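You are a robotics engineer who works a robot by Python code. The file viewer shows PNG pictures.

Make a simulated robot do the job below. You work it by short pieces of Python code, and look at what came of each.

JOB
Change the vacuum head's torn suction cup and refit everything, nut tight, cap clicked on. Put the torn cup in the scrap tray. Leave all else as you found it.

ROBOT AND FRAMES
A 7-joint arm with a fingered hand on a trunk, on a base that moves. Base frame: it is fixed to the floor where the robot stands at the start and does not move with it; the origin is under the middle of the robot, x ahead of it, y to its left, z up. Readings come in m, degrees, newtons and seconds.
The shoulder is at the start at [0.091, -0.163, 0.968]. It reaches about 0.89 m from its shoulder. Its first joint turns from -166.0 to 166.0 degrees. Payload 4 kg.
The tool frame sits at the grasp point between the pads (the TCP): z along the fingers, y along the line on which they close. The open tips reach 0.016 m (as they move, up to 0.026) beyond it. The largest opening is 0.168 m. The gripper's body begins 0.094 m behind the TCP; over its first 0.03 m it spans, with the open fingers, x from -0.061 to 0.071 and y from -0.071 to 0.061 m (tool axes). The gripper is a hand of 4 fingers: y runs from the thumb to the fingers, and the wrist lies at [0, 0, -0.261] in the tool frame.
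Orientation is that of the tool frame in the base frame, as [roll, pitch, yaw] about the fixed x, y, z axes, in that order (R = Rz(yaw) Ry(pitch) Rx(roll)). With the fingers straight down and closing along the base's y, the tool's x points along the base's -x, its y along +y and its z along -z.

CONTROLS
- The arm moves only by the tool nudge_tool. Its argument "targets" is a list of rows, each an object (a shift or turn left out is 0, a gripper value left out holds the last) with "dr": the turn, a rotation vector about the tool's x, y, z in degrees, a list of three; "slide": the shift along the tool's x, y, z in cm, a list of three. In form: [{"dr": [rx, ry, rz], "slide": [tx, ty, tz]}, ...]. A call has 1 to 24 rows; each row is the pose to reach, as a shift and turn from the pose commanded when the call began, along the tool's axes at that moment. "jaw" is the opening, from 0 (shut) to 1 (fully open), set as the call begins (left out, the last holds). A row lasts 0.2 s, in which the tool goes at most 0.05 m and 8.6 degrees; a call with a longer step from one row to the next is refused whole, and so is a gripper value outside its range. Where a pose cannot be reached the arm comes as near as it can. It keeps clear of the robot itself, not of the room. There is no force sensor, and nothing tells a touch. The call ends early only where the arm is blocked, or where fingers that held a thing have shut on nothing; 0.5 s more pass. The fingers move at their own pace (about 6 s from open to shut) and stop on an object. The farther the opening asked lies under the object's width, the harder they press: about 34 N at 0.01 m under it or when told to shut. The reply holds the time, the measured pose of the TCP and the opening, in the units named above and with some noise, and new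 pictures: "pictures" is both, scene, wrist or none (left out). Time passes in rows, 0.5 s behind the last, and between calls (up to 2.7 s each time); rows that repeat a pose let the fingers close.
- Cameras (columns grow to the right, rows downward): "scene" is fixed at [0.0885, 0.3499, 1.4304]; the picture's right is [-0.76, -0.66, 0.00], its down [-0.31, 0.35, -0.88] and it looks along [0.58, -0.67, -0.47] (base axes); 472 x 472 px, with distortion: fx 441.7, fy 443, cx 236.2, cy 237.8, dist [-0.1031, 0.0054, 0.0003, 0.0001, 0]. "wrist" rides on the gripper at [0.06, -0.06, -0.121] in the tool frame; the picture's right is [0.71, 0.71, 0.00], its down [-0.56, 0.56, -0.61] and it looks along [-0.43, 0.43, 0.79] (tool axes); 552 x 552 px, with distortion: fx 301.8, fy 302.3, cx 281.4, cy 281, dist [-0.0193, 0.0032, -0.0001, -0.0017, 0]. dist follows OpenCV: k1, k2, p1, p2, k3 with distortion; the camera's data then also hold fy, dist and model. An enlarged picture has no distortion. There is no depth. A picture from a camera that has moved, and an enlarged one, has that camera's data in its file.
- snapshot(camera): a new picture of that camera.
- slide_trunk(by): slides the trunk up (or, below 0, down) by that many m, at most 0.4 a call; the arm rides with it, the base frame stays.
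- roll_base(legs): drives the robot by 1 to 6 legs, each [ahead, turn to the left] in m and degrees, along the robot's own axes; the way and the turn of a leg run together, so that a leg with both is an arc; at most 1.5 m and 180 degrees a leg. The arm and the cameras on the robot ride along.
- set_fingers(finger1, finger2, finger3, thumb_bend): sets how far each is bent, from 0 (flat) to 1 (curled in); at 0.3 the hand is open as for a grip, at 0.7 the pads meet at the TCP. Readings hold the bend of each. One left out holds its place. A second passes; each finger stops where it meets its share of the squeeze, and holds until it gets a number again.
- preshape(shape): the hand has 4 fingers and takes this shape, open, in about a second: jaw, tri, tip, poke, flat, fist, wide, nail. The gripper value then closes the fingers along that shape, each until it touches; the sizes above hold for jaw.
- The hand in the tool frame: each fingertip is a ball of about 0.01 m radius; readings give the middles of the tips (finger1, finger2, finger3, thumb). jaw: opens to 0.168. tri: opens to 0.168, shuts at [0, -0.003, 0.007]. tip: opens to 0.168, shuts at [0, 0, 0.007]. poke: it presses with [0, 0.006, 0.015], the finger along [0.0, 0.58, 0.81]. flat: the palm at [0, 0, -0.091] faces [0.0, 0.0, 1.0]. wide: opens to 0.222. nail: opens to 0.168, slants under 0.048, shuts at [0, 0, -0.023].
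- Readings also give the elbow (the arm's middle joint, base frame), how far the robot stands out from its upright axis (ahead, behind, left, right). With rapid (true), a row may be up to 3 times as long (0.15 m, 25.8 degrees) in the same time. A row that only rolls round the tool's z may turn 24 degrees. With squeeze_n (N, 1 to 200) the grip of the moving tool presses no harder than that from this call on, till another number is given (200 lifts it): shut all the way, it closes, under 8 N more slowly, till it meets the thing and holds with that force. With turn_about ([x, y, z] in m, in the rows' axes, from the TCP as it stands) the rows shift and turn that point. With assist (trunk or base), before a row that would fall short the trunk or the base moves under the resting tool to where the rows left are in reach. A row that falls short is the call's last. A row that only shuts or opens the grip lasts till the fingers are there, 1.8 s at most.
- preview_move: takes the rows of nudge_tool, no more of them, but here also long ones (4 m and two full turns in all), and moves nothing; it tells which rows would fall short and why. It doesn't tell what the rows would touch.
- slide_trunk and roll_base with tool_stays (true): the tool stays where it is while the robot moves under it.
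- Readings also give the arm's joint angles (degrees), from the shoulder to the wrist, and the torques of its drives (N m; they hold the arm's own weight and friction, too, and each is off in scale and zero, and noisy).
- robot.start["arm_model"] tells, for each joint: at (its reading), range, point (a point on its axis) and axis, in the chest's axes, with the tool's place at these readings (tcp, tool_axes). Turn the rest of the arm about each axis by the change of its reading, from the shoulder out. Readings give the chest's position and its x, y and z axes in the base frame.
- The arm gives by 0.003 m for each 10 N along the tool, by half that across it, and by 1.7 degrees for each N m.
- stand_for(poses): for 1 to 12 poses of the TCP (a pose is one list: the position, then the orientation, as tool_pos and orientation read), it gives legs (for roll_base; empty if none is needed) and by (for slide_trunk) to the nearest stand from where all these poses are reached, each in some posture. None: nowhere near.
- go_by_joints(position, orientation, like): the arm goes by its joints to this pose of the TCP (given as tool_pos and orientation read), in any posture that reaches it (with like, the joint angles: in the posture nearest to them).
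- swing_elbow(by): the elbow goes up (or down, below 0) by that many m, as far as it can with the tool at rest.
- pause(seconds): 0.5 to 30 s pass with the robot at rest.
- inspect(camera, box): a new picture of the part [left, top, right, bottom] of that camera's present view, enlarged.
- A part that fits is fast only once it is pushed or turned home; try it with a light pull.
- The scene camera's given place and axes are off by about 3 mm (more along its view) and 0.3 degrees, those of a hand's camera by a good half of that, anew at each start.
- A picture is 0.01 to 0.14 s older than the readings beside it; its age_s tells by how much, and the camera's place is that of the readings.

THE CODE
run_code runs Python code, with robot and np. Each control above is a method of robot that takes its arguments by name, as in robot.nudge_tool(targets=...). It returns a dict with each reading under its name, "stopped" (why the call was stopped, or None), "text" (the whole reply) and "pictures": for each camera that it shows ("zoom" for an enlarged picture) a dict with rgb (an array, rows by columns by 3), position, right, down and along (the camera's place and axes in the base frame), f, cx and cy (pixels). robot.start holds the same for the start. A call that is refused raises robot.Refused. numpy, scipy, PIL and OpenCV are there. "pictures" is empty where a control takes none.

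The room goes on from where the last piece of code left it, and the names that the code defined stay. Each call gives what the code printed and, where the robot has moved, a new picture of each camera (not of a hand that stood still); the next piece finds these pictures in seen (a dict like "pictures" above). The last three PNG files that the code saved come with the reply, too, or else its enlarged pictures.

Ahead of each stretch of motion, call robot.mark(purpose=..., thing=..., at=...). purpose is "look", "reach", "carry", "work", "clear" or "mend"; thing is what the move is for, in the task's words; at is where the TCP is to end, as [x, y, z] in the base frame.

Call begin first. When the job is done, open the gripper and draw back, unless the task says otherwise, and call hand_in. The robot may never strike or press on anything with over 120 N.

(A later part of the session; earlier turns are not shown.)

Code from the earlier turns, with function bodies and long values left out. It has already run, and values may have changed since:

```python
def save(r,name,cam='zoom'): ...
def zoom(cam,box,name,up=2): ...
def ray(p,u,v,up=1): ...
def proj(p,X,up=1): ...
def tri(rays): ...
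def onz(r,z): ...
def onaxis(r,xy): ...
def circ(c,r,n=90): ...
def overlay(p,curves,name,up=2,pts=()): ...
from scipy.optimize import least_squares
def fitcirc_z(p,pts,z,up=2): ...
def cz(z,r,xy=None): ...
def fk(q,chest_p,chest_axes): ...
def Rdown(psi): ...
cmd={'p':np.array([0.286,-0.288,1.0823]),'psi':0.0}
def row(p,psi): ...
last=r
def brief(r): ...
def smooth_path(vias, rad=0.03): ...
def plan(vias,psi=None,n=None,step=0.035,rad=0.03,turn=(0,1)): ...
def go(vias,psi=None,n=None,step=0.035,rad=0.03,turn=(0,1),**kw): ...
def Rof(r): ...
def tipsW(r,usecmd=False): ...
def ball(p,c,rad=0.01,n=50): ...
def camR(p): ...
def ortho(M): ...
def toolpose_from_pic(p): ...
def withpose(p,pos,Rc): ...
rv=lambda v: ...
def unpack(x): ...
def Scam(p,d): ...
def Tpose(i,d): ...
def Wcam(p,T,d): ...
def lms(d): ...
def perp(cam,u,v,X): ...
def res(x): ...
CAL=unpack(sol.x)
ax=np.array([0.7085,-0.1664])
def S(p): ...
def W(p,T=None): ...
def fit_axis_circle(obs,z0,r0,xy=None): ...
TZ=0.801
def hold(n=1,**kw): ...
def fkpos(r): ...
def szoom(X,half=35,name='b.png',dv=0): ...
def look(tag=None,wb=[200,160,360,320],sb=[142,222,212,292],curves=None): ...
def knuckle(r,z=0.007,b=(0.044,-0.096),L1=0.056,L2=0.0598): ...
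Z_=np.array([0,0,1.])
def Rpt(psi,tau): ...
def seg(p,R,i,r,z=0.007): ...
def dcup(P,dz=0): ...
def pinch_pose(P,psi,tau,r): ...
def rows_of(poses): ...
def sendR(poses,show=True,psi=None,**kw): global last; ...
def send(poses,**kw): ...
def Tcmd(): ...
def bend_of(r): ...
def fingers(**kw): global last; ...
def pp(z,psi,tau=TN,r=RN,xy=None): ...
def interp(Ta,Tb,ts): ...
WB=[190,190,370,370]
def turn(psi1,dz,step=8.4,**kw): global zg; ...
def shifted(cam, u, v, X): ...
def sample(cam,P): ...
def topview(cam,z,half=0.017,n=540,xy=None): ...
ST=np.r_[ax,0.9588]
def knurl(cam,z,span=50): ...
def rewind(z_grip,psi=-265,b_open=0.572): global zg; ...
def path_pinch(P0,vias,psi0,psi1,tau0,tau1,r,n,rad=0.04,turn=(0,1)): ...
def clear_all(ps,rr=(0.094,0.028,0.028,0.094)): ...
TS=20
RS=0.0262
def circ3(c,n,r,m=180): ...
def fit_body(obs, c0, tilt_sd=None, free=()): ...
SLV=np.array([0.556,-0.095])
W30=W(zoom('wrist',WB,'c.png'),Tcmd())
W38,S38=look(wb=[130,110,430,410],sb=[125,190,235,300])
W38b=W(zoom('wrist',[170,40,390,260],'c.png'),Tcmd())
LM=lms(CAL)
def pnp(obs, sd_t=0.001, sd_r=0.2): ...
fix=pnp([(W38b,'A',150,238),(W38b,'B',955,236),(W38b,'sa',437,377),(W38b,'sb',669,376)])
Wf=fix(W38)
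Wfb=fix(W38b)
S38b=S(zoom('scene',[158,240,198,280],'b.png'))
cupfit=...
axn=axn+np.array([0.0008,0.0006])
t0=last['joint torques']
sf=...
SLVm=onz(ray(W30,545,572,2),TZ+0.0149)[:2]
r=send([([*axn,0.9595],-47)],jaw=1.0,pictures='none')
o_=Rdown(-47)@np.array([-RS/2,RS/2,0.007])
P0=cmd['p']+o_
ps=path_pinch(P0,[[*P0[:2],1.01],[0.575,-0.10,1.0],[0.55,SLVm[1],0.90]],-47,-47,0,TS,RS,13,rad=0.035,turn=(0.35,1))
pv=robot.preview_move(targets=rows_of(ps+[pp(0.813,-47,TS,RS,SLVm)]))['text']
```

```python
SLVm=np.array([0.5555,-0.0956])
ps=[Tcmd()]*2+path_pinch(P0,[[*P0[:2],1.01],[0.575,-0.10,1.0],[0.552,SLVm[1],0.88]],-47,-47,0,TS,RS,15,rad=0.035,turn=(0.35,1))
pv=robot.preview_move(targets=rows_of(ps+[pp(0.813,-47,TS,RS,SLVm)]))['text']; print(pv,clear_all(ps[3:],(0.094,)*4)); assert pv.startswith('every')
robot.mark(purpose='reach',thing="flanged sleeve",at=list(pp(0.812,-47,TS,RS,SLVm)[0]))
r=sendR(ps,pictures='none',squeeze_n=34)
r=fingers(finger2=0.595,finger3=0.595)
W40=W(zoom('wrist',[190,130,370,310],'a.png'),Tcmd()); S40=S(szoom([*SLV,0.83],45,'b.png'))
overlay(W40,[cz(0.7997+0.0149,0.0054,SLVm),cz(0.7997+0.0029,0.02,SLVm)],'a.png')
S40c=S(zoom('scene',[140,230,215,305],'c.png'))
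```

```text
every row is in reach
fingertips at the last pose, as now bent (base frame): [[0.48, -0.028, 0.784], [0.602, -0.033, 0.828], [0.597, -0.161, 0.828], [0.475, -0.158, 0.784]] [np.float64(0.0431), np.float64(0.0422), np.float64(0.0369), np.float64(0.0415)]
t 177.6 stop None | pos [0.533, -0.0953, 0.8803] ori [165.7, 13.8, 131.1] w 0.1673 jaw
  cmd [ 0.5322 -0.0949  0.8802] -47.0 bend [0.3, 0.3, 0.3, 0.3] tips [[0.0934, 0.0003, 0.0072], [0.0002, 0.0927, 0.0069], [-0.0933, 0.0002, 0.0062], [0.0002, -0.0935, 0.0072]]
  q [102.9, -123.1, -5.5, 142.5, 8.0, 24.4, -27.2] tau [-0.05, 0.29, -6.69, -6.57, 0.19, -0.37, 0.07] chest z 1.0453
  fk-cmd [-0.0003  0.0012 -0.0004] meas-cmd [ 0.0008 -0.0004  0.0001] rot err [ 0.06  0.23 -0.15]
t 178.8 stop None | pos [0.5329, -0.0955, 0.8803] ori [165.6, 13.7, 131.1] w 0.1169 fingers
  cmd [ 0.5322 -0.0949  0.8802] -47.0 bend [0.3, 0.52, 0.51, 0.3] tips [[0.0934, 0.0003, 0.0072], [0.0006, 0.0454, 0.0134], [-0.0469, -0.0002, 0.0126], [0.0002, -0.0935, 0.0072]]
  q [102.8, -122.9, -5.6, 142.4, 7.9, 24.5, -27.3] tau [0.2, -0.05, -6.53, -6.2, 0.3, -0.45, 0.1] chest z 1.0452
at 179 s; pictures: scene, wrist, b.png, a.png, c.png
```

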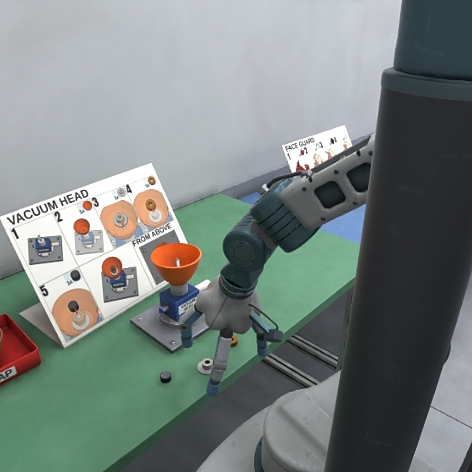

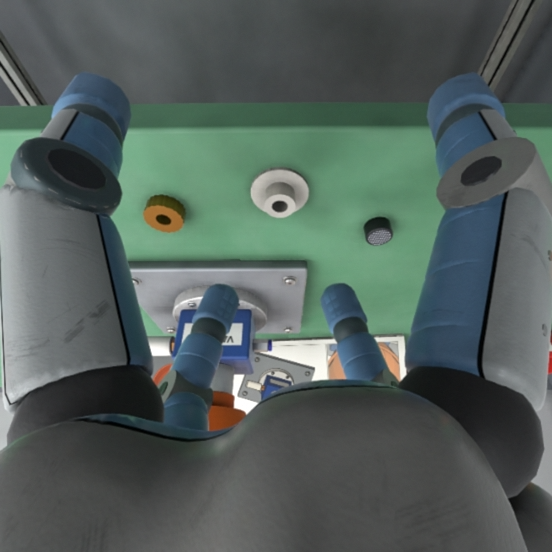

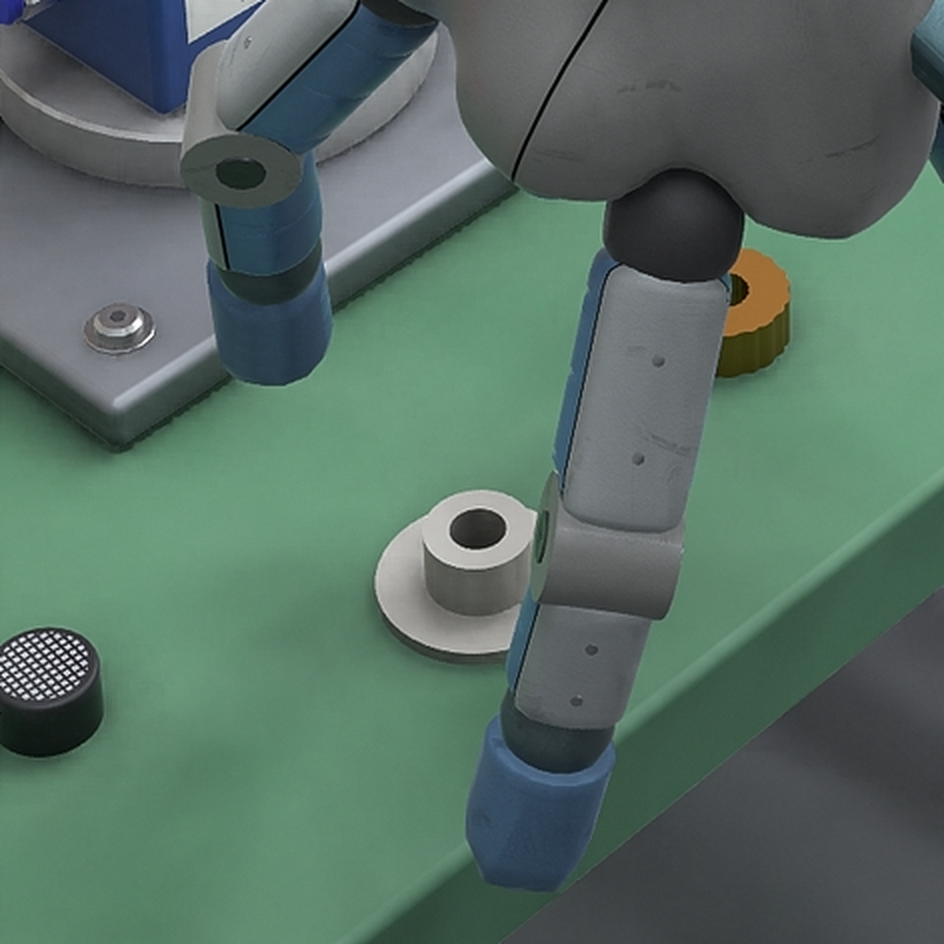

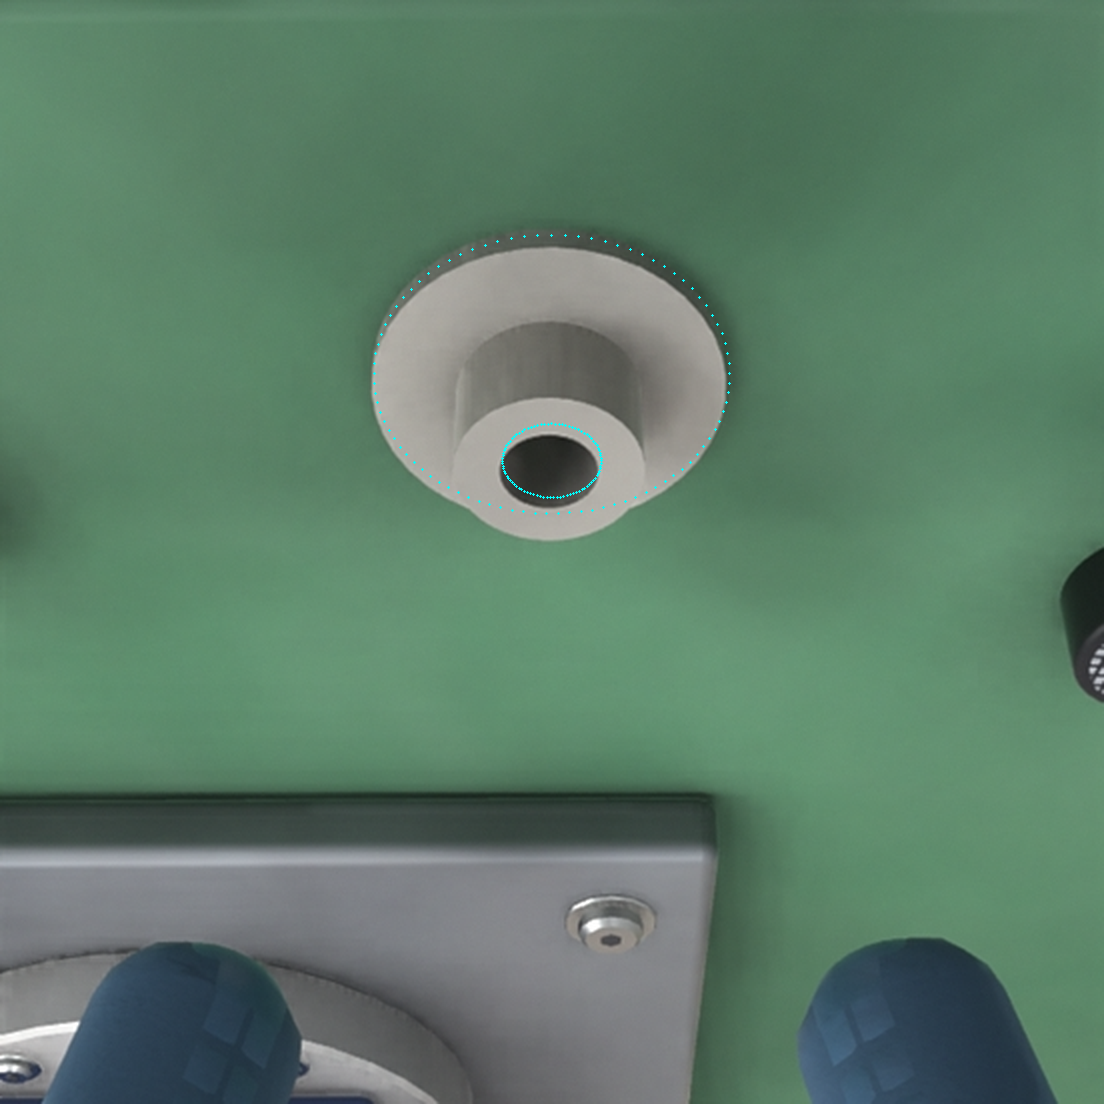

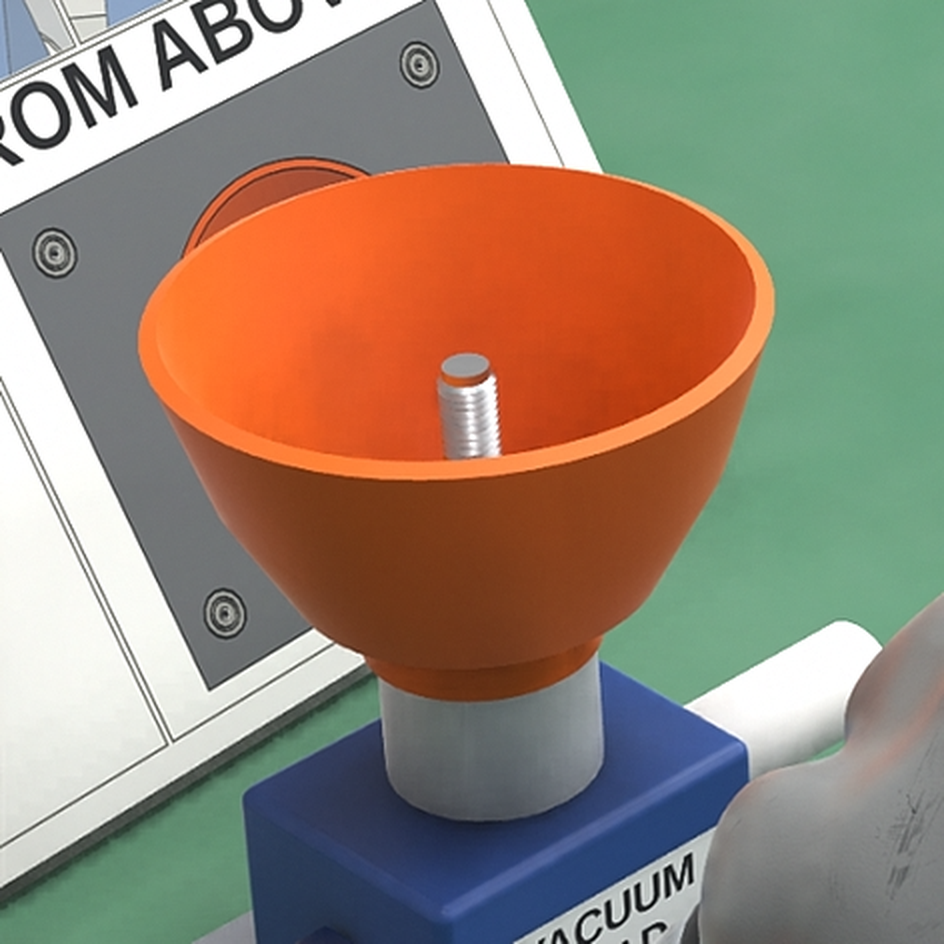

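```python
print(tri([ray(W30,545,572,2),ray(W40,549,471,2)]),onz(ray(S40,478,528,2),TZ+0.0149),onz(ray(W40,549,471,2),TZ+0.0149))
SLVg=np.array([0.5545,-0.0957])
r=sendR([pp(z,-47,TS,RS,xy) for z,xy in ((0.872,[0.5525,-0.0956]),(0.857,[0.5535,-0.0957]),(0.840,SLVg),(0.826,SLVg),(0.817,SLVg),(0.8133,SLVg))],pictures='none')
W41=W(zoom('wrist',WB,'a.png'),Tcmd())
if r['bend'][1]>0.58 and r['joint torques'][2]<-7.3:
    robot.mark(purpose='work',thing="flanged sleeve",at=list(cmd['p']))
    r=fingers(finger2=0.65,finger3=0.65); print(fkpos(r)-cmd['p'])
W42=W(zoom('wrist',WB,'c.png'),Tcmd()); S42=S(szoom([*SLV,0.83],45,'b.png'))
```

```text
(array([ 0.5583, -0.0959,  0.8132]), [0.0002, 0.0002]) [ 0.5567 -0.0956  0.8159] [ 0.5556 -0.0959  0.8159]
t 180.3 stop None | pos [0.5347, -0.0943, 0.8135] ori [165.6, 13.7, 131.1] w 0.1169 fingers
  cmd [ 0.5347 -0.095   0.8135] -47.0 bend [0.3, 0.59, 0.59, 0.3] tips [[0.0934, 0.0003, 0.0072], [0.0001, 0.0341, 0.0069], [-0.0336, -0.0002, 0.0069], [0.0002, -0.0935, 0.0072]]
  q [108.6, -125.6, 10.7, 141.6, 6.3, 8.8, -27.8] tau [0.05, 0.23, -8.89, -4.55, 0.17, -0.4, 0.08] chest z 1.0447
  fk-cmd [0.0009 0.0006 0.0002] meas-cmd [-0.      0.0007 -0.    ] rot err [ 0.2   0.22 -0.13]
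t 181.5 stop None | pos [0.5368, -0.0957, 0.8153] ori [165.3, 14.1, 131.1] w 0.1169 fingers
  cmd [ 0.5347 -0.095   0.8135] -47.0 bend [0.3, 0.62, 0.62, 0.3] tips [[0.0934, 0.0003, 0.0072], [-0.0004, 0.0246, 0.0093], [-0.0249, 0.0006, 0.0081], [0.0002, -0.0935, 0.0072]]
  q [108.7, -125.8, 10.4, 141.7, 6.4, 8.7, -27.8] tau [0.3, -0.34, -6.79, -3.44, -0.01, 0.21, 0.1] chest z 1.0447
[0.0012 0.001  0.0018]
at 182 s; pictures: scene, wrist, a.png, c.png, b.png
```

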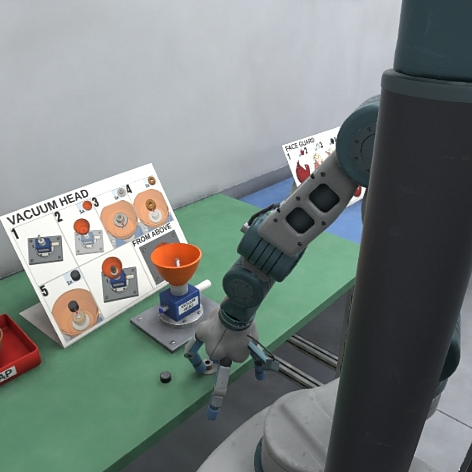

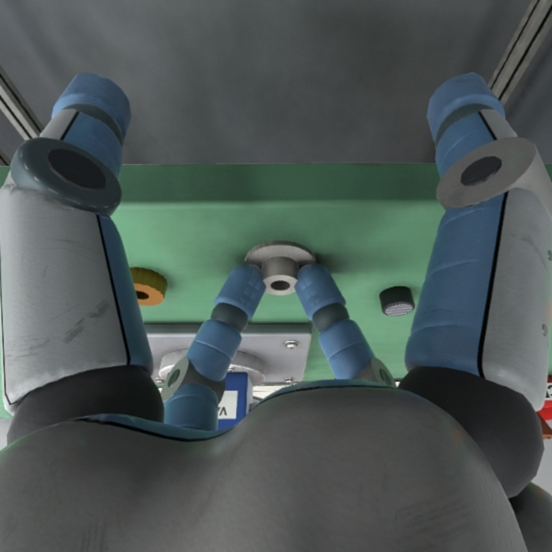

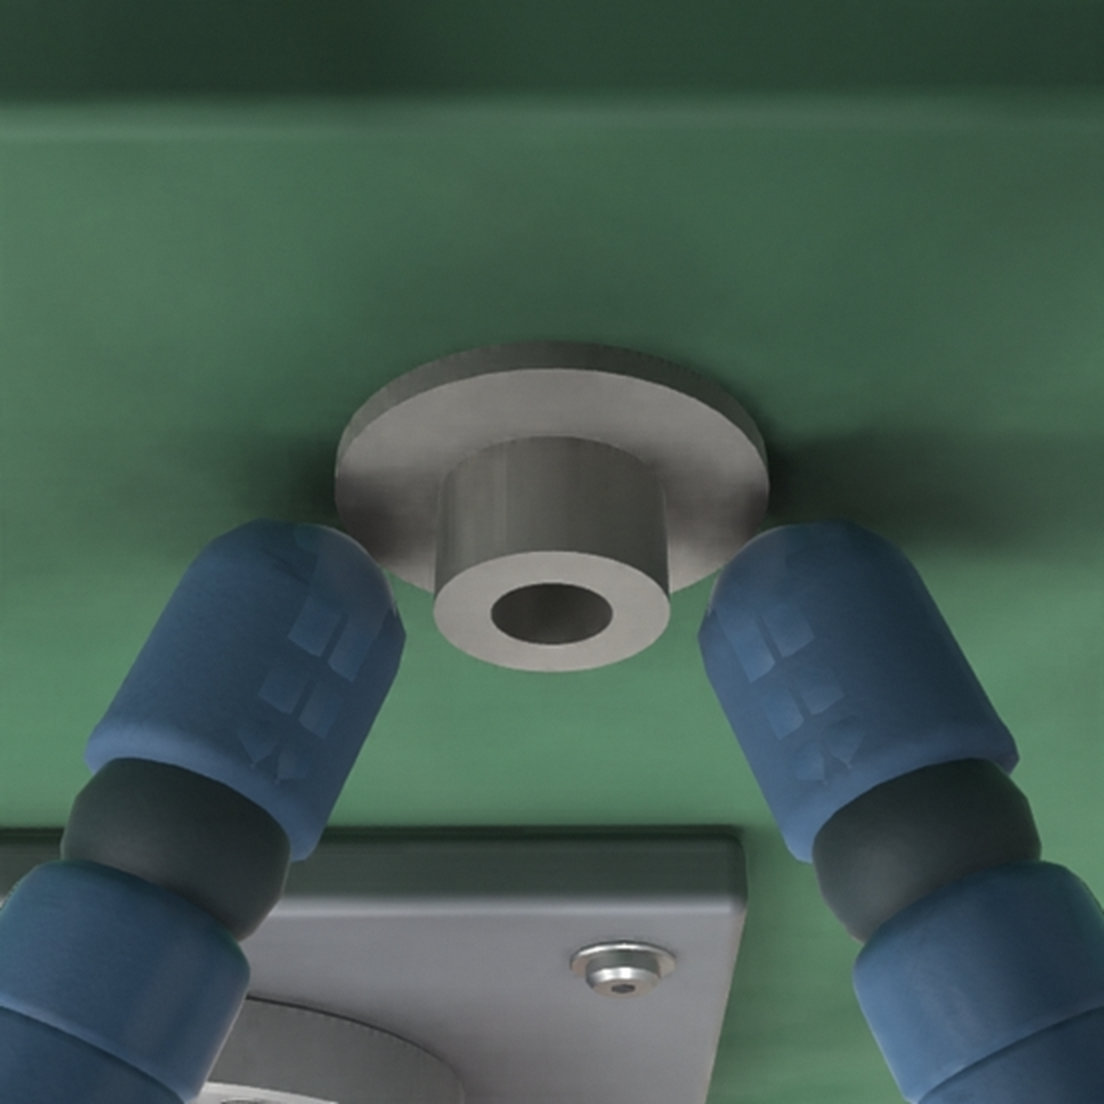

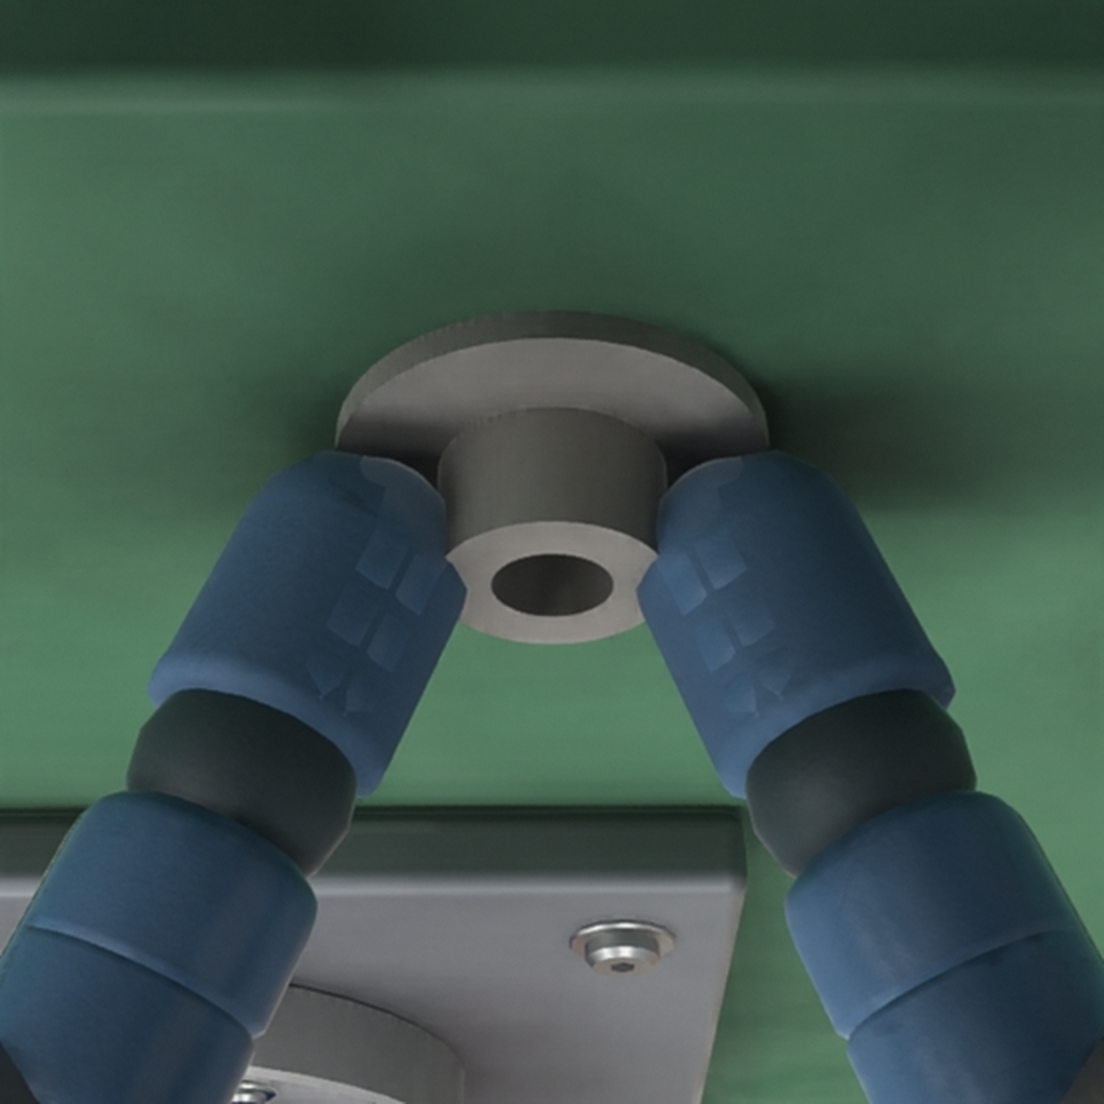

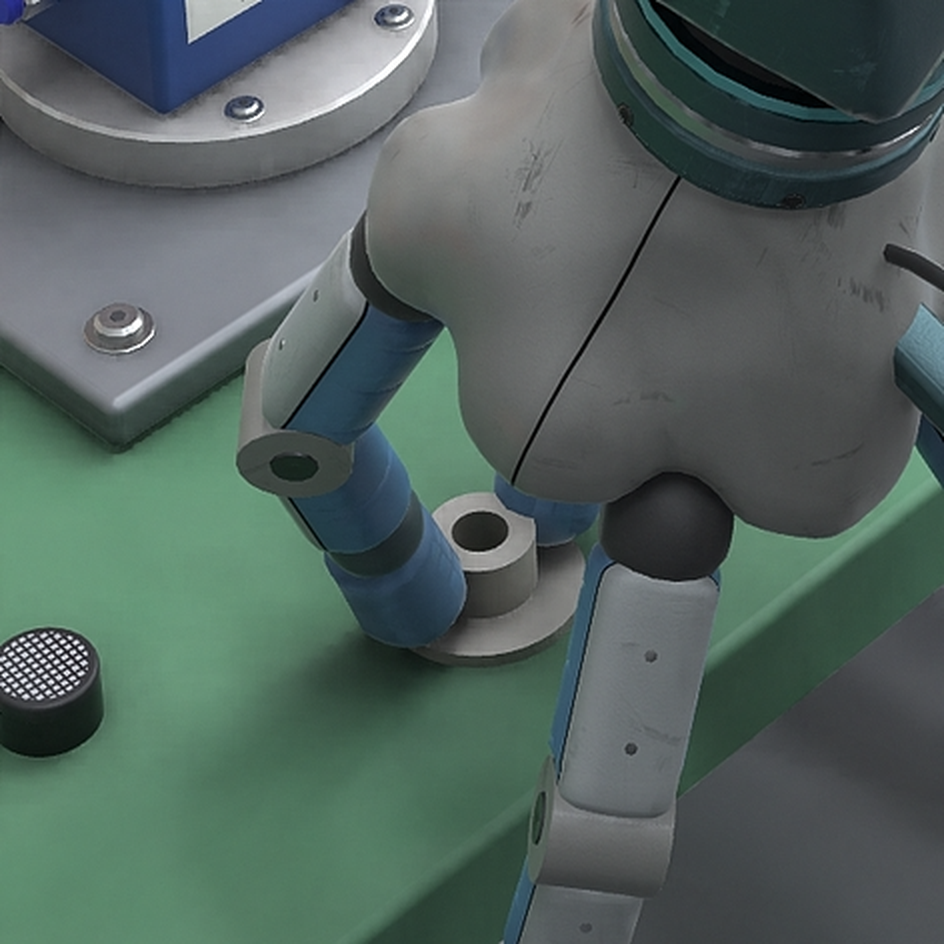

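```python
axs=ax+np.array([-0.001,0.0002])
ps=path_pinch([*SLVg,0.8133],[[*SLVg,1.0],[*axs,1.02],[*axs,0.992]],-47,-35,TS,TS,RS,15,rad=0.04,turn=(0.3,1))
pv=robot.preview_move(targets=rows_of(ps+[pp(0.936,-35,TS,RS,axs)]))['text']; print(pv,clear_all(ps,(0.094,0.025,0.025,0.094))); assert pv.startswith('every')
robot.mark(purpose='carry',thing="flanged sleeve",at=list(pp(0.937,-35,TS,RS,axs)[0]))
r=sendR(ps,psi=-35)
W43,S43=look(wb=[220,190,340,310],sb=[155,228,200,273])
W43b=W(zoom('wrist',[140,0,420,280],'c.png'),Tcmd())
```

```text
every row is in reach
fingertips at the last pose, as now bent (base frame): [[0.619, -0.115, 0.907], [0.705, -0.149, 0.933], [0.711, -0.183, 0.933], [0.642, -0.245, 0.907]] [np.float64(0.0548), np.float64(0.0383), np.float64(0.0389), np.float64(0.0543)]
t 184.8 stop None | pos [0.6895, -0.17, 0.9917] ori [165.6, 13.7, 142.8] w 0.1169 fingers
  cmd [ 0.688  -0.1696  0.9922] -35 bend [0.3, 0.62, 0.63, 0.3] tips [[0.0934, 0.0003, 0.0072], [0.0002, 0.0254, 0.0085], [-0.0225, 0.0001, 0.0075], [0.0002, -0.0935, 0.0072]]
  q [93.4, -88.5, 7.7, 102.0, -7.9, 50.8, -52.5] tau [0.29, -0.62, -10.82, -7.45, 0.01, -0.59, 0.14] chest z 1.0447
  fk-cmd [ 0.0005  0.     -0.0002] meas-cmd [ 0.0015 -0.0004 -0.0005] rot err [ 0.15  0.26 -0.43]
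at 185 s; pictures: scene, wrist, a.png, b.png, c.png
```

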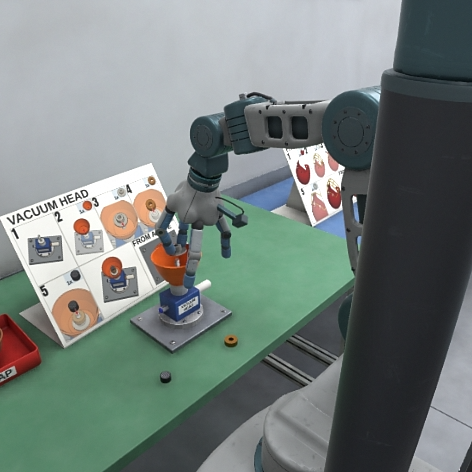

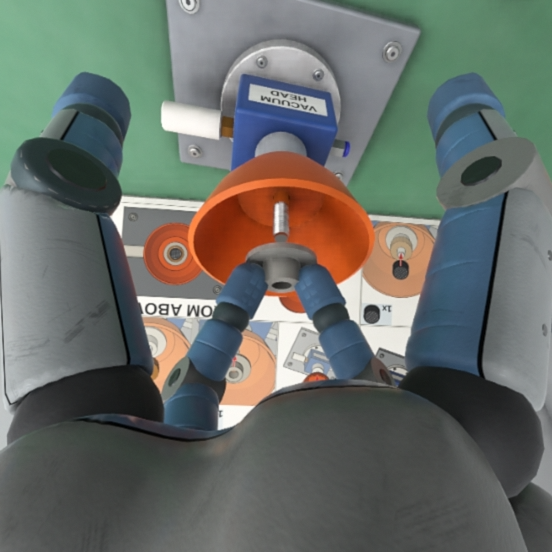

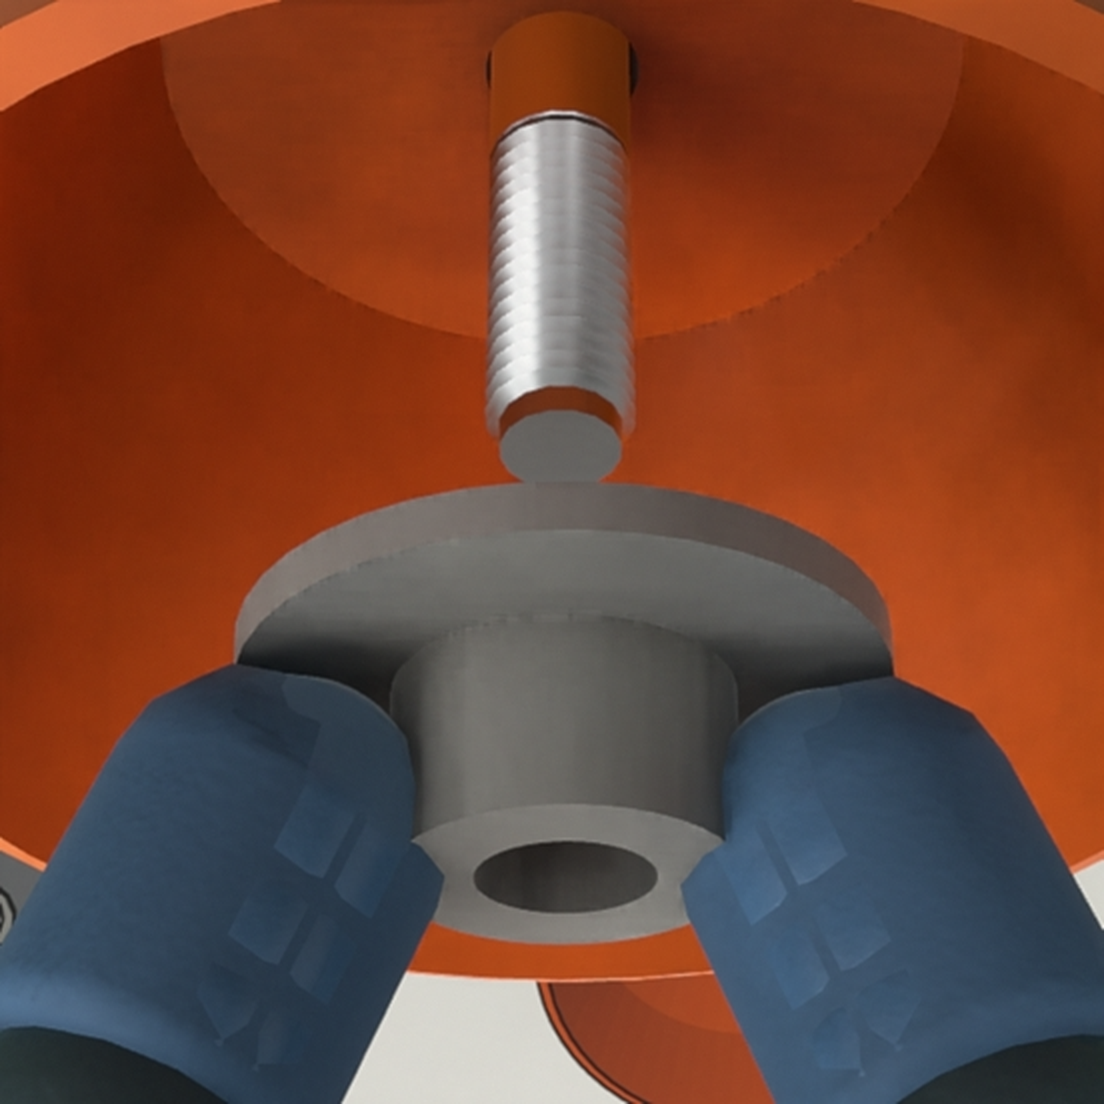

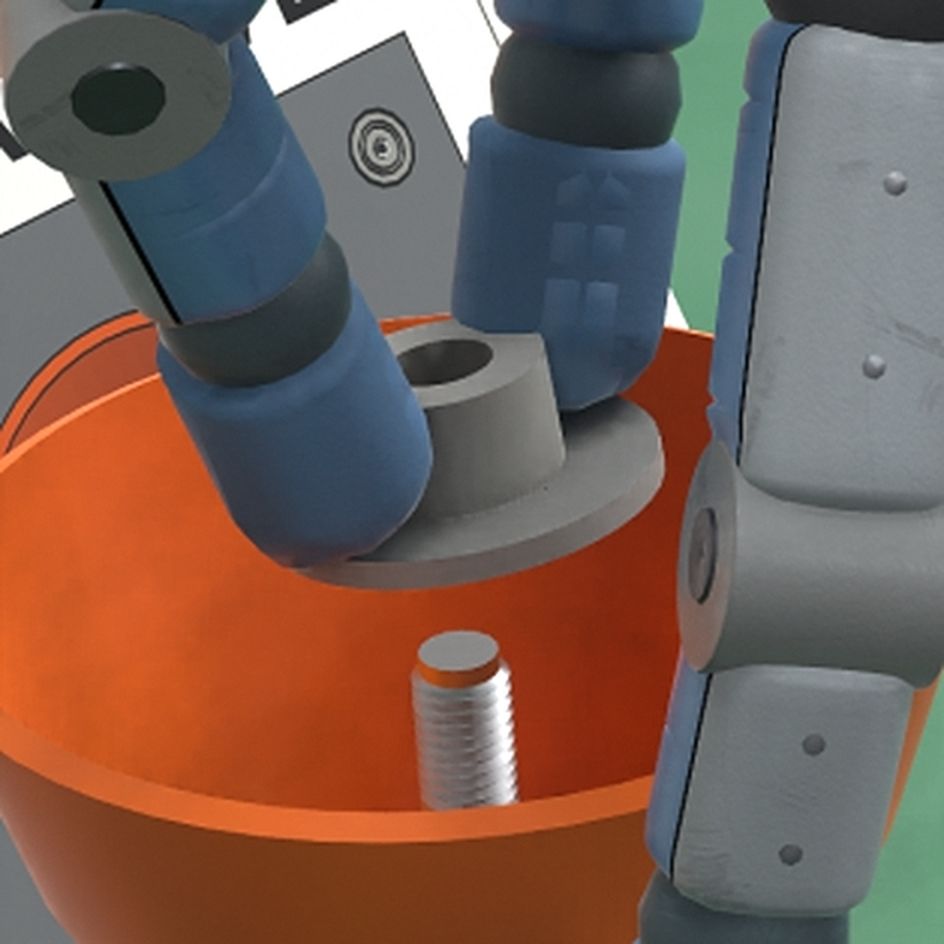

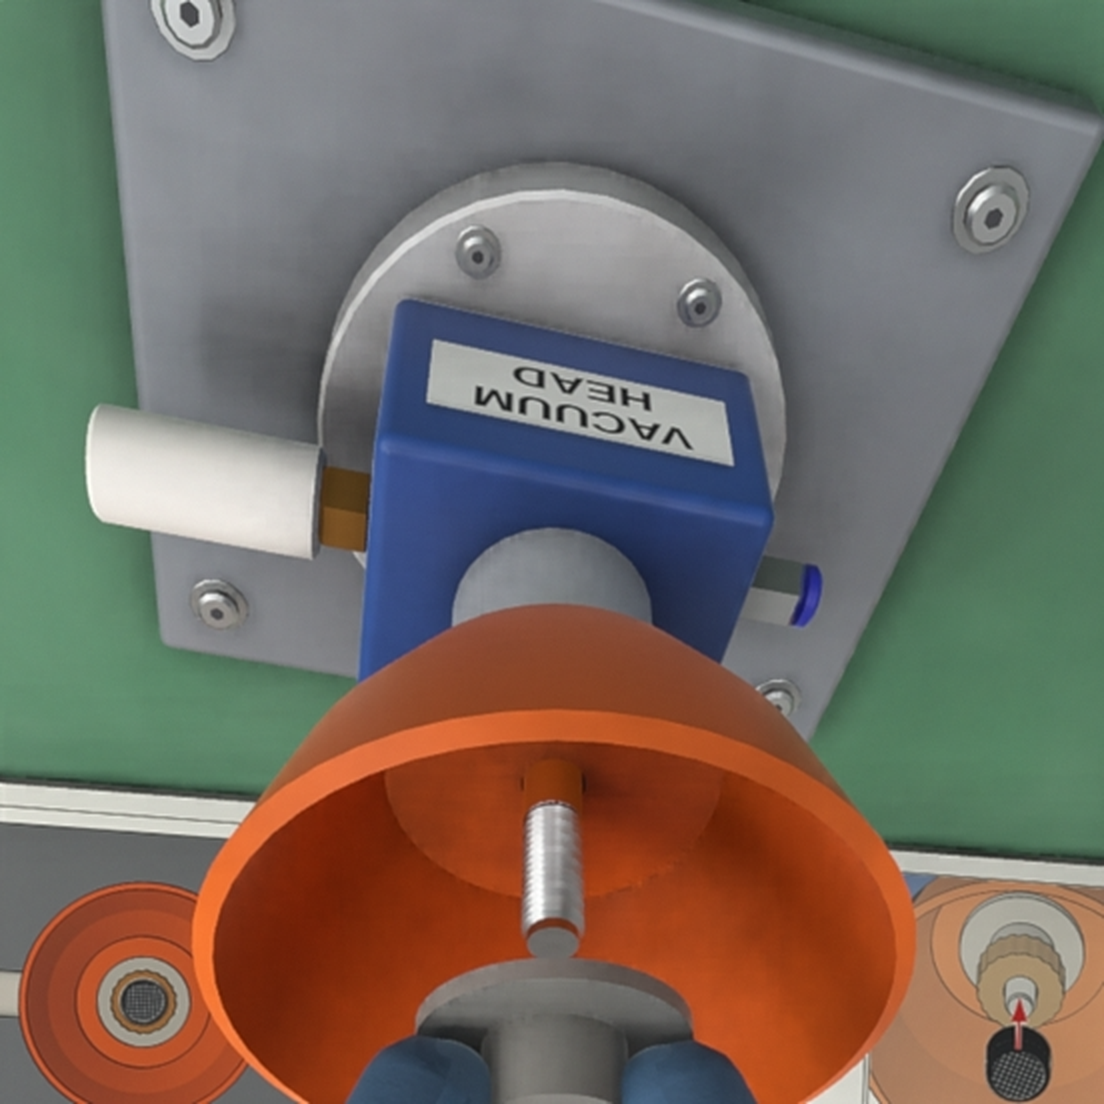

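```python
fix=pnp([(W43b,'A',190,13),(W43b,'B',993,218),(W43b,'sa',477,257),(W43b,'sb',700,309),(W43b,'D',216,613),(W43,'st',560,451)])
Wf=fix(W43); Sf=shifted(S43,458,651,ST); print(Sf['position']-S43['position'])
sl=fit_body([(Wf,0,0.02,[(560,482),(400,503),(720,506),(290,552),(835,556)]),(Wf,0.0029,0.02,[(560,529),(400,549),(720,554),(238,655),(890,662)]),
 (Wf,0.0029,0.0104,[(565,616)]),(Wf,0.0149,0.0104,[(566,804),(566,944),(440,828),(700,829)]),(Wf,0.0149,0.0054,[(474,878),(658,876),(566,841),(566,913)]),
 (Sf,0.0149,0.0054,[(493,353),(455,339),(425,385)]),(Sf,0,0.02,[(400,590),(550,561),(664,475),(320,582)]),(Sf,0.0029,0.02,[(400,562),(550,532),(661,447)])],[0.708,-0.166,0.977])
print(sl)
```

```text
pnp dt [ 0.0005 -0.0007  0.0002] dr [ 0.02  0.01 -0.35] res 1.1
[0.0001 0.     0.0002]
(array([ 0.7058, -0.1666,  0.9772]), array([8.1, 0.9]), {}, 0.00013)
at 185 s; pictures: none, as the robot has not moved
```

```python
def corrected(fit,target,T=None,k=1.0):
    T=Tcmd() if T is None else T
    n=np.r_[np.tan(np.radians(fit[1])),1.]; n/=np.linalg.norm(n)
    a=np.cross(n,Z_); Rc=rv(a/max(np.linalg.norm(a),1e-9)*np.arcsin(np.linalg.norm(a))*k)
    return np.array(target,float)+Rc@(T[0]-fit[0]),Rc@T[1]
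up=lambda T,dz,dxy=(0,0):(T[0]+[dxy[0],dxy[1],dz],T[1])
Tt=corrected(sl,[*ax,0.963])
ps=interp(Tcmd(),up(Tt,0.004),[0.25,0.7,1.0])+[Tt]
pv=robot.preview_move(targets=rows_of(ps+[up(Tt,-0.041)]))['text']; print(pv,clear_all([up(Tt,-0.041)],(0.094,0.025,0.025,0.094)),clear_all([up(Tt,-0.041)],(0.094,0.032,0.032,0.094))); assert pv.startswith('every')
r=sendR(ps)
W44,S44=look(wb=[220,190,340,310],sb=[155,232,200,277])
W44b=W(zoom('wrist',[130,0,430,300],'c.png'),Tcmd())
```

```text
every row is in reach
fingertips at the last pose, as now bent (base frame): [[0.624, -0.114, 0.896], [0.706, -0.149, 0.934], [0.71, -0.182, 0.935], [0.647, -0.244, 0.897]] [np.float64(0.0587), np.float64(0.015), np.float64(0.0164), np.float64(0.058)] [np.float64(0.0587), np.float64(0.0126), np.float64(0.0135), np.float64(0.058)]
t 185.9 stop None | pos [0.69, -0.1684, 0.9758] ori [159.8, 19.8, 141.7] w 0.1169 fingers
  cmd [ 0.6888 -0.1696  0.9753] -35 bend [0.3, 0.62, 0.63, 0.3] tips [[0.0934, 0.0003, 0.0072], [0.0002, 0.0254, 0.0085], [-0.0225, 0.0001, 0.0075], [0.0002, -0.0935, 0.0072]]
  q [98.5, -92.4, 5.9, 111.0, -8.6, 35.6, -54.5] tau [0.47, -0.2, -10.26, -7.68, -0.05, -0.69, 0.14] chest z 1.0447
  fk-cmd [ 0.0006  0.0008 -0.0009] meas-cmd [0.0012 0.0012 0.0005] rot err [-0.06  0.14  0.16]
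at 186 s; pictures: scene, wrist, a.png, b.png, c.png
```

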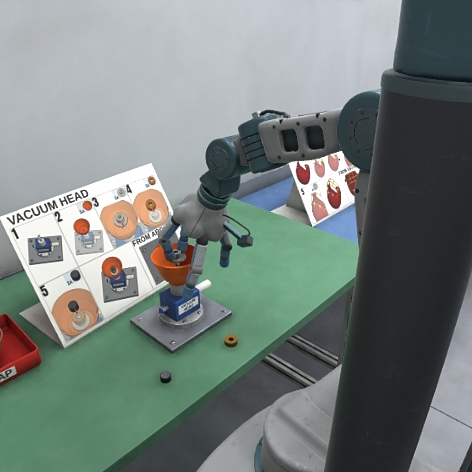

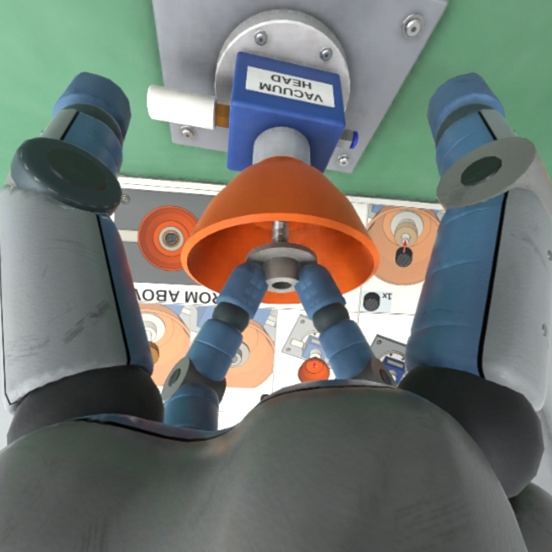

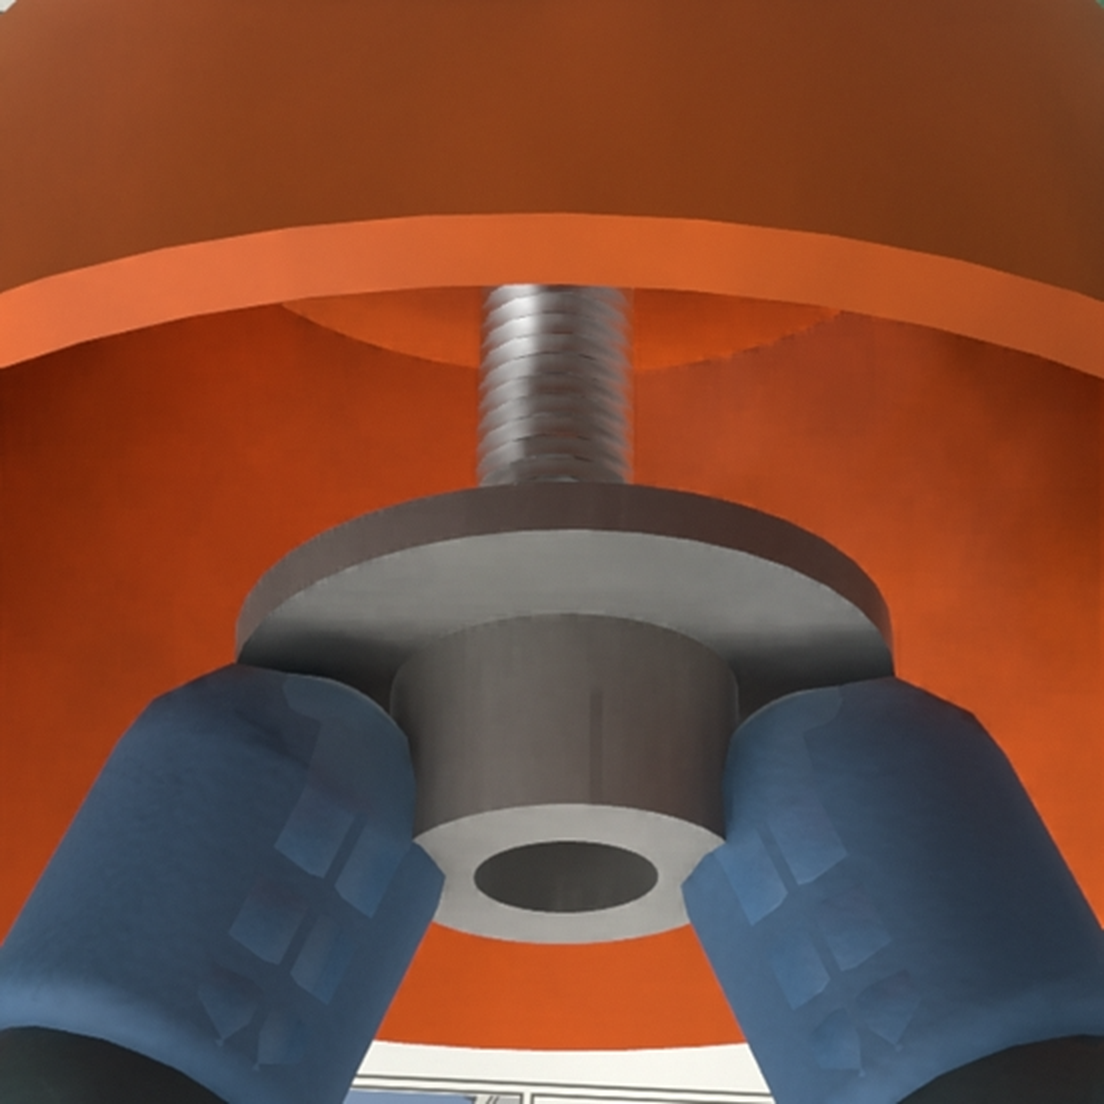

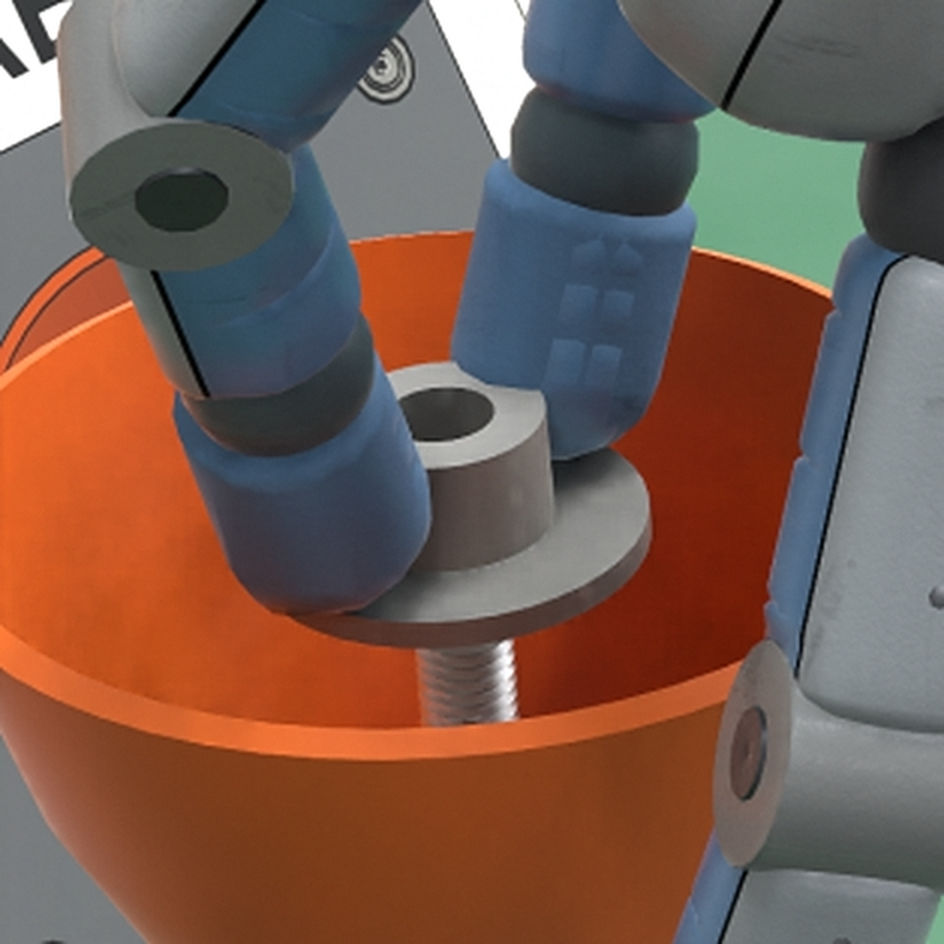

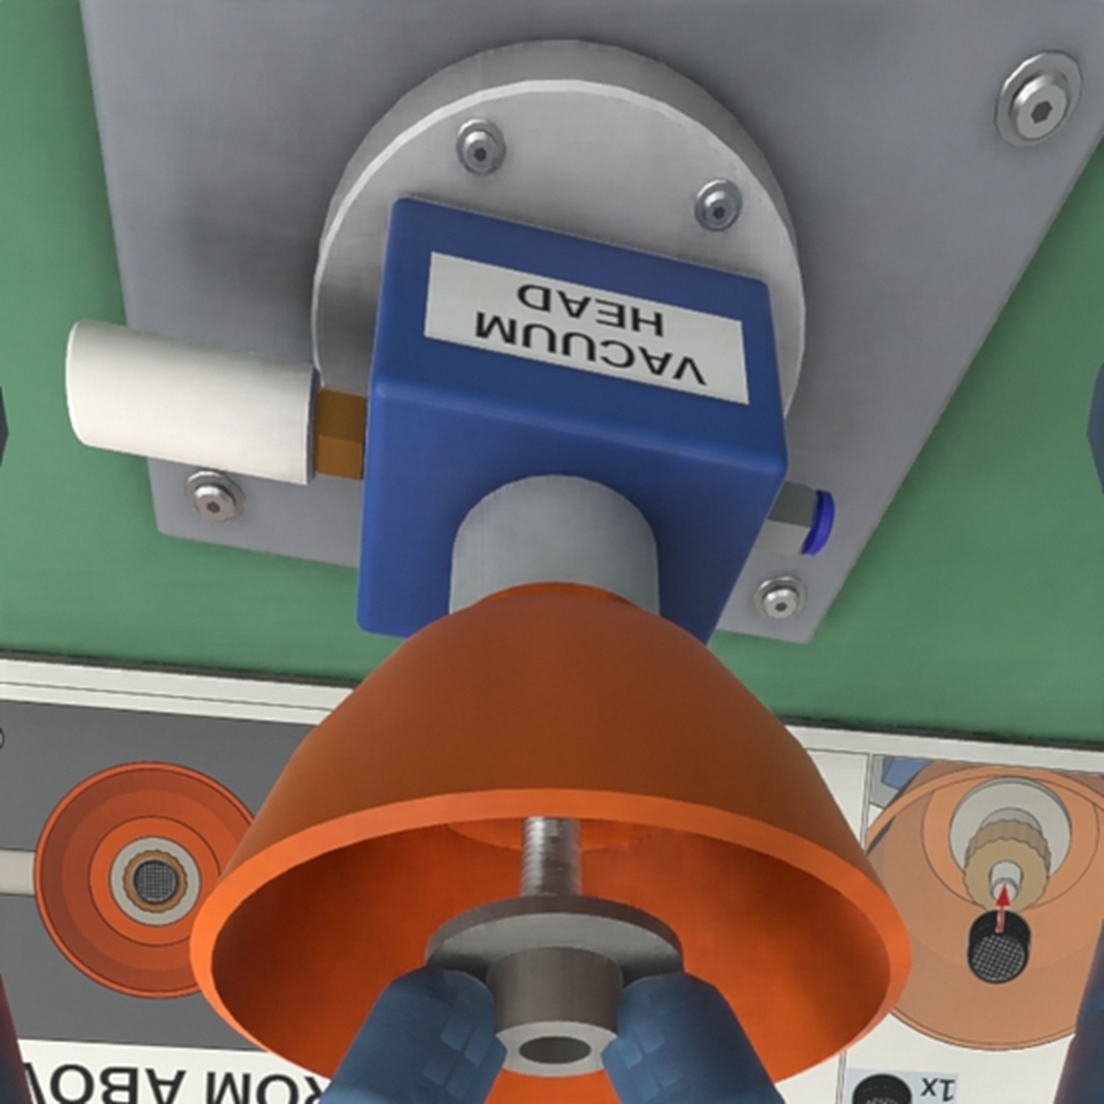

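```python
t0=last['joint torques']; d=(-0.0002,-0.0005)
r=sendR([up(Tt,z,d) for z in (-0.002,-0.005,-0.008,-0.011,-0.014)],pictures='none')
if r['joint torques'][2]<t0[2]+1.3 and r['joint torques'][3]<t0[3]+1.3:
    r=sendR([up(Tt,z,d) for z in (-0.018,-0.024,-0.030,-0.035,-0.039,-0.0415)],pictures='none')
W45,S45=look(wb=WB)
```

```text
t 187.3 stop None | pos [0.6892, -0.1704, 0.9595] ori [159.8, 19.8, 141.5] w 0.1169 fingers
  cmd [ 0.6886 -0.1701  0.9613] -35 bend [0.3, 0.62, 0.63, 0.3] tips [[0.0934, 0.0003, 0.0072], [0.0002, 0.0254, 0.0085], [-0.0225, 0.0001, 0.0075], [0.0002, -0.0935, 0.0072]]
  q [98.6, -92.5, 7.0, 112.5, -8.4, 33.0, -55.0] tau [0.5, -0.15, -10.23, -7.42, -0.09, -0.76, 0.07] chest z 1.0447
  fk-cmd [ 0.0008  0.0013 -0.0003] meas-cmd [ 0.0006 -0.0003 -0.0018] rot err [-0.06  0.14 -0.04]
t 188.6 stop None | pos [0.6894, -0.1691, 0.9359] ori [159.6, 19.9, 141.6] w 0.1169 fingers
  cmd [ 0.6886 -0.1701  0.9338] -35 bend [0.3, 0.62, 0.63, 0.3] tips [[0.0934, 0.0003, 0.0072], [0.0002, 0.0254, 0.0085], [-0.0216, -0.0001, 0.0076], [0.0002, -0.0935, 0.0072]]
  q [98.7, -92.6, 9.4, 115.2, -7.9, 27.9, -55.8] tau [0.23, -0.02, -8.46, -5.86, -0.24, -0.26, 0.03] chest z 1.0448
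  fk-cmd [0.0003 0.0004 0.0012] meas-cmd [0.0008 0.001  0.0021] rot err [ 0.02 -0.06  0.13]
at 189 s; pictures: scene, wrist, a.png, b.png
```

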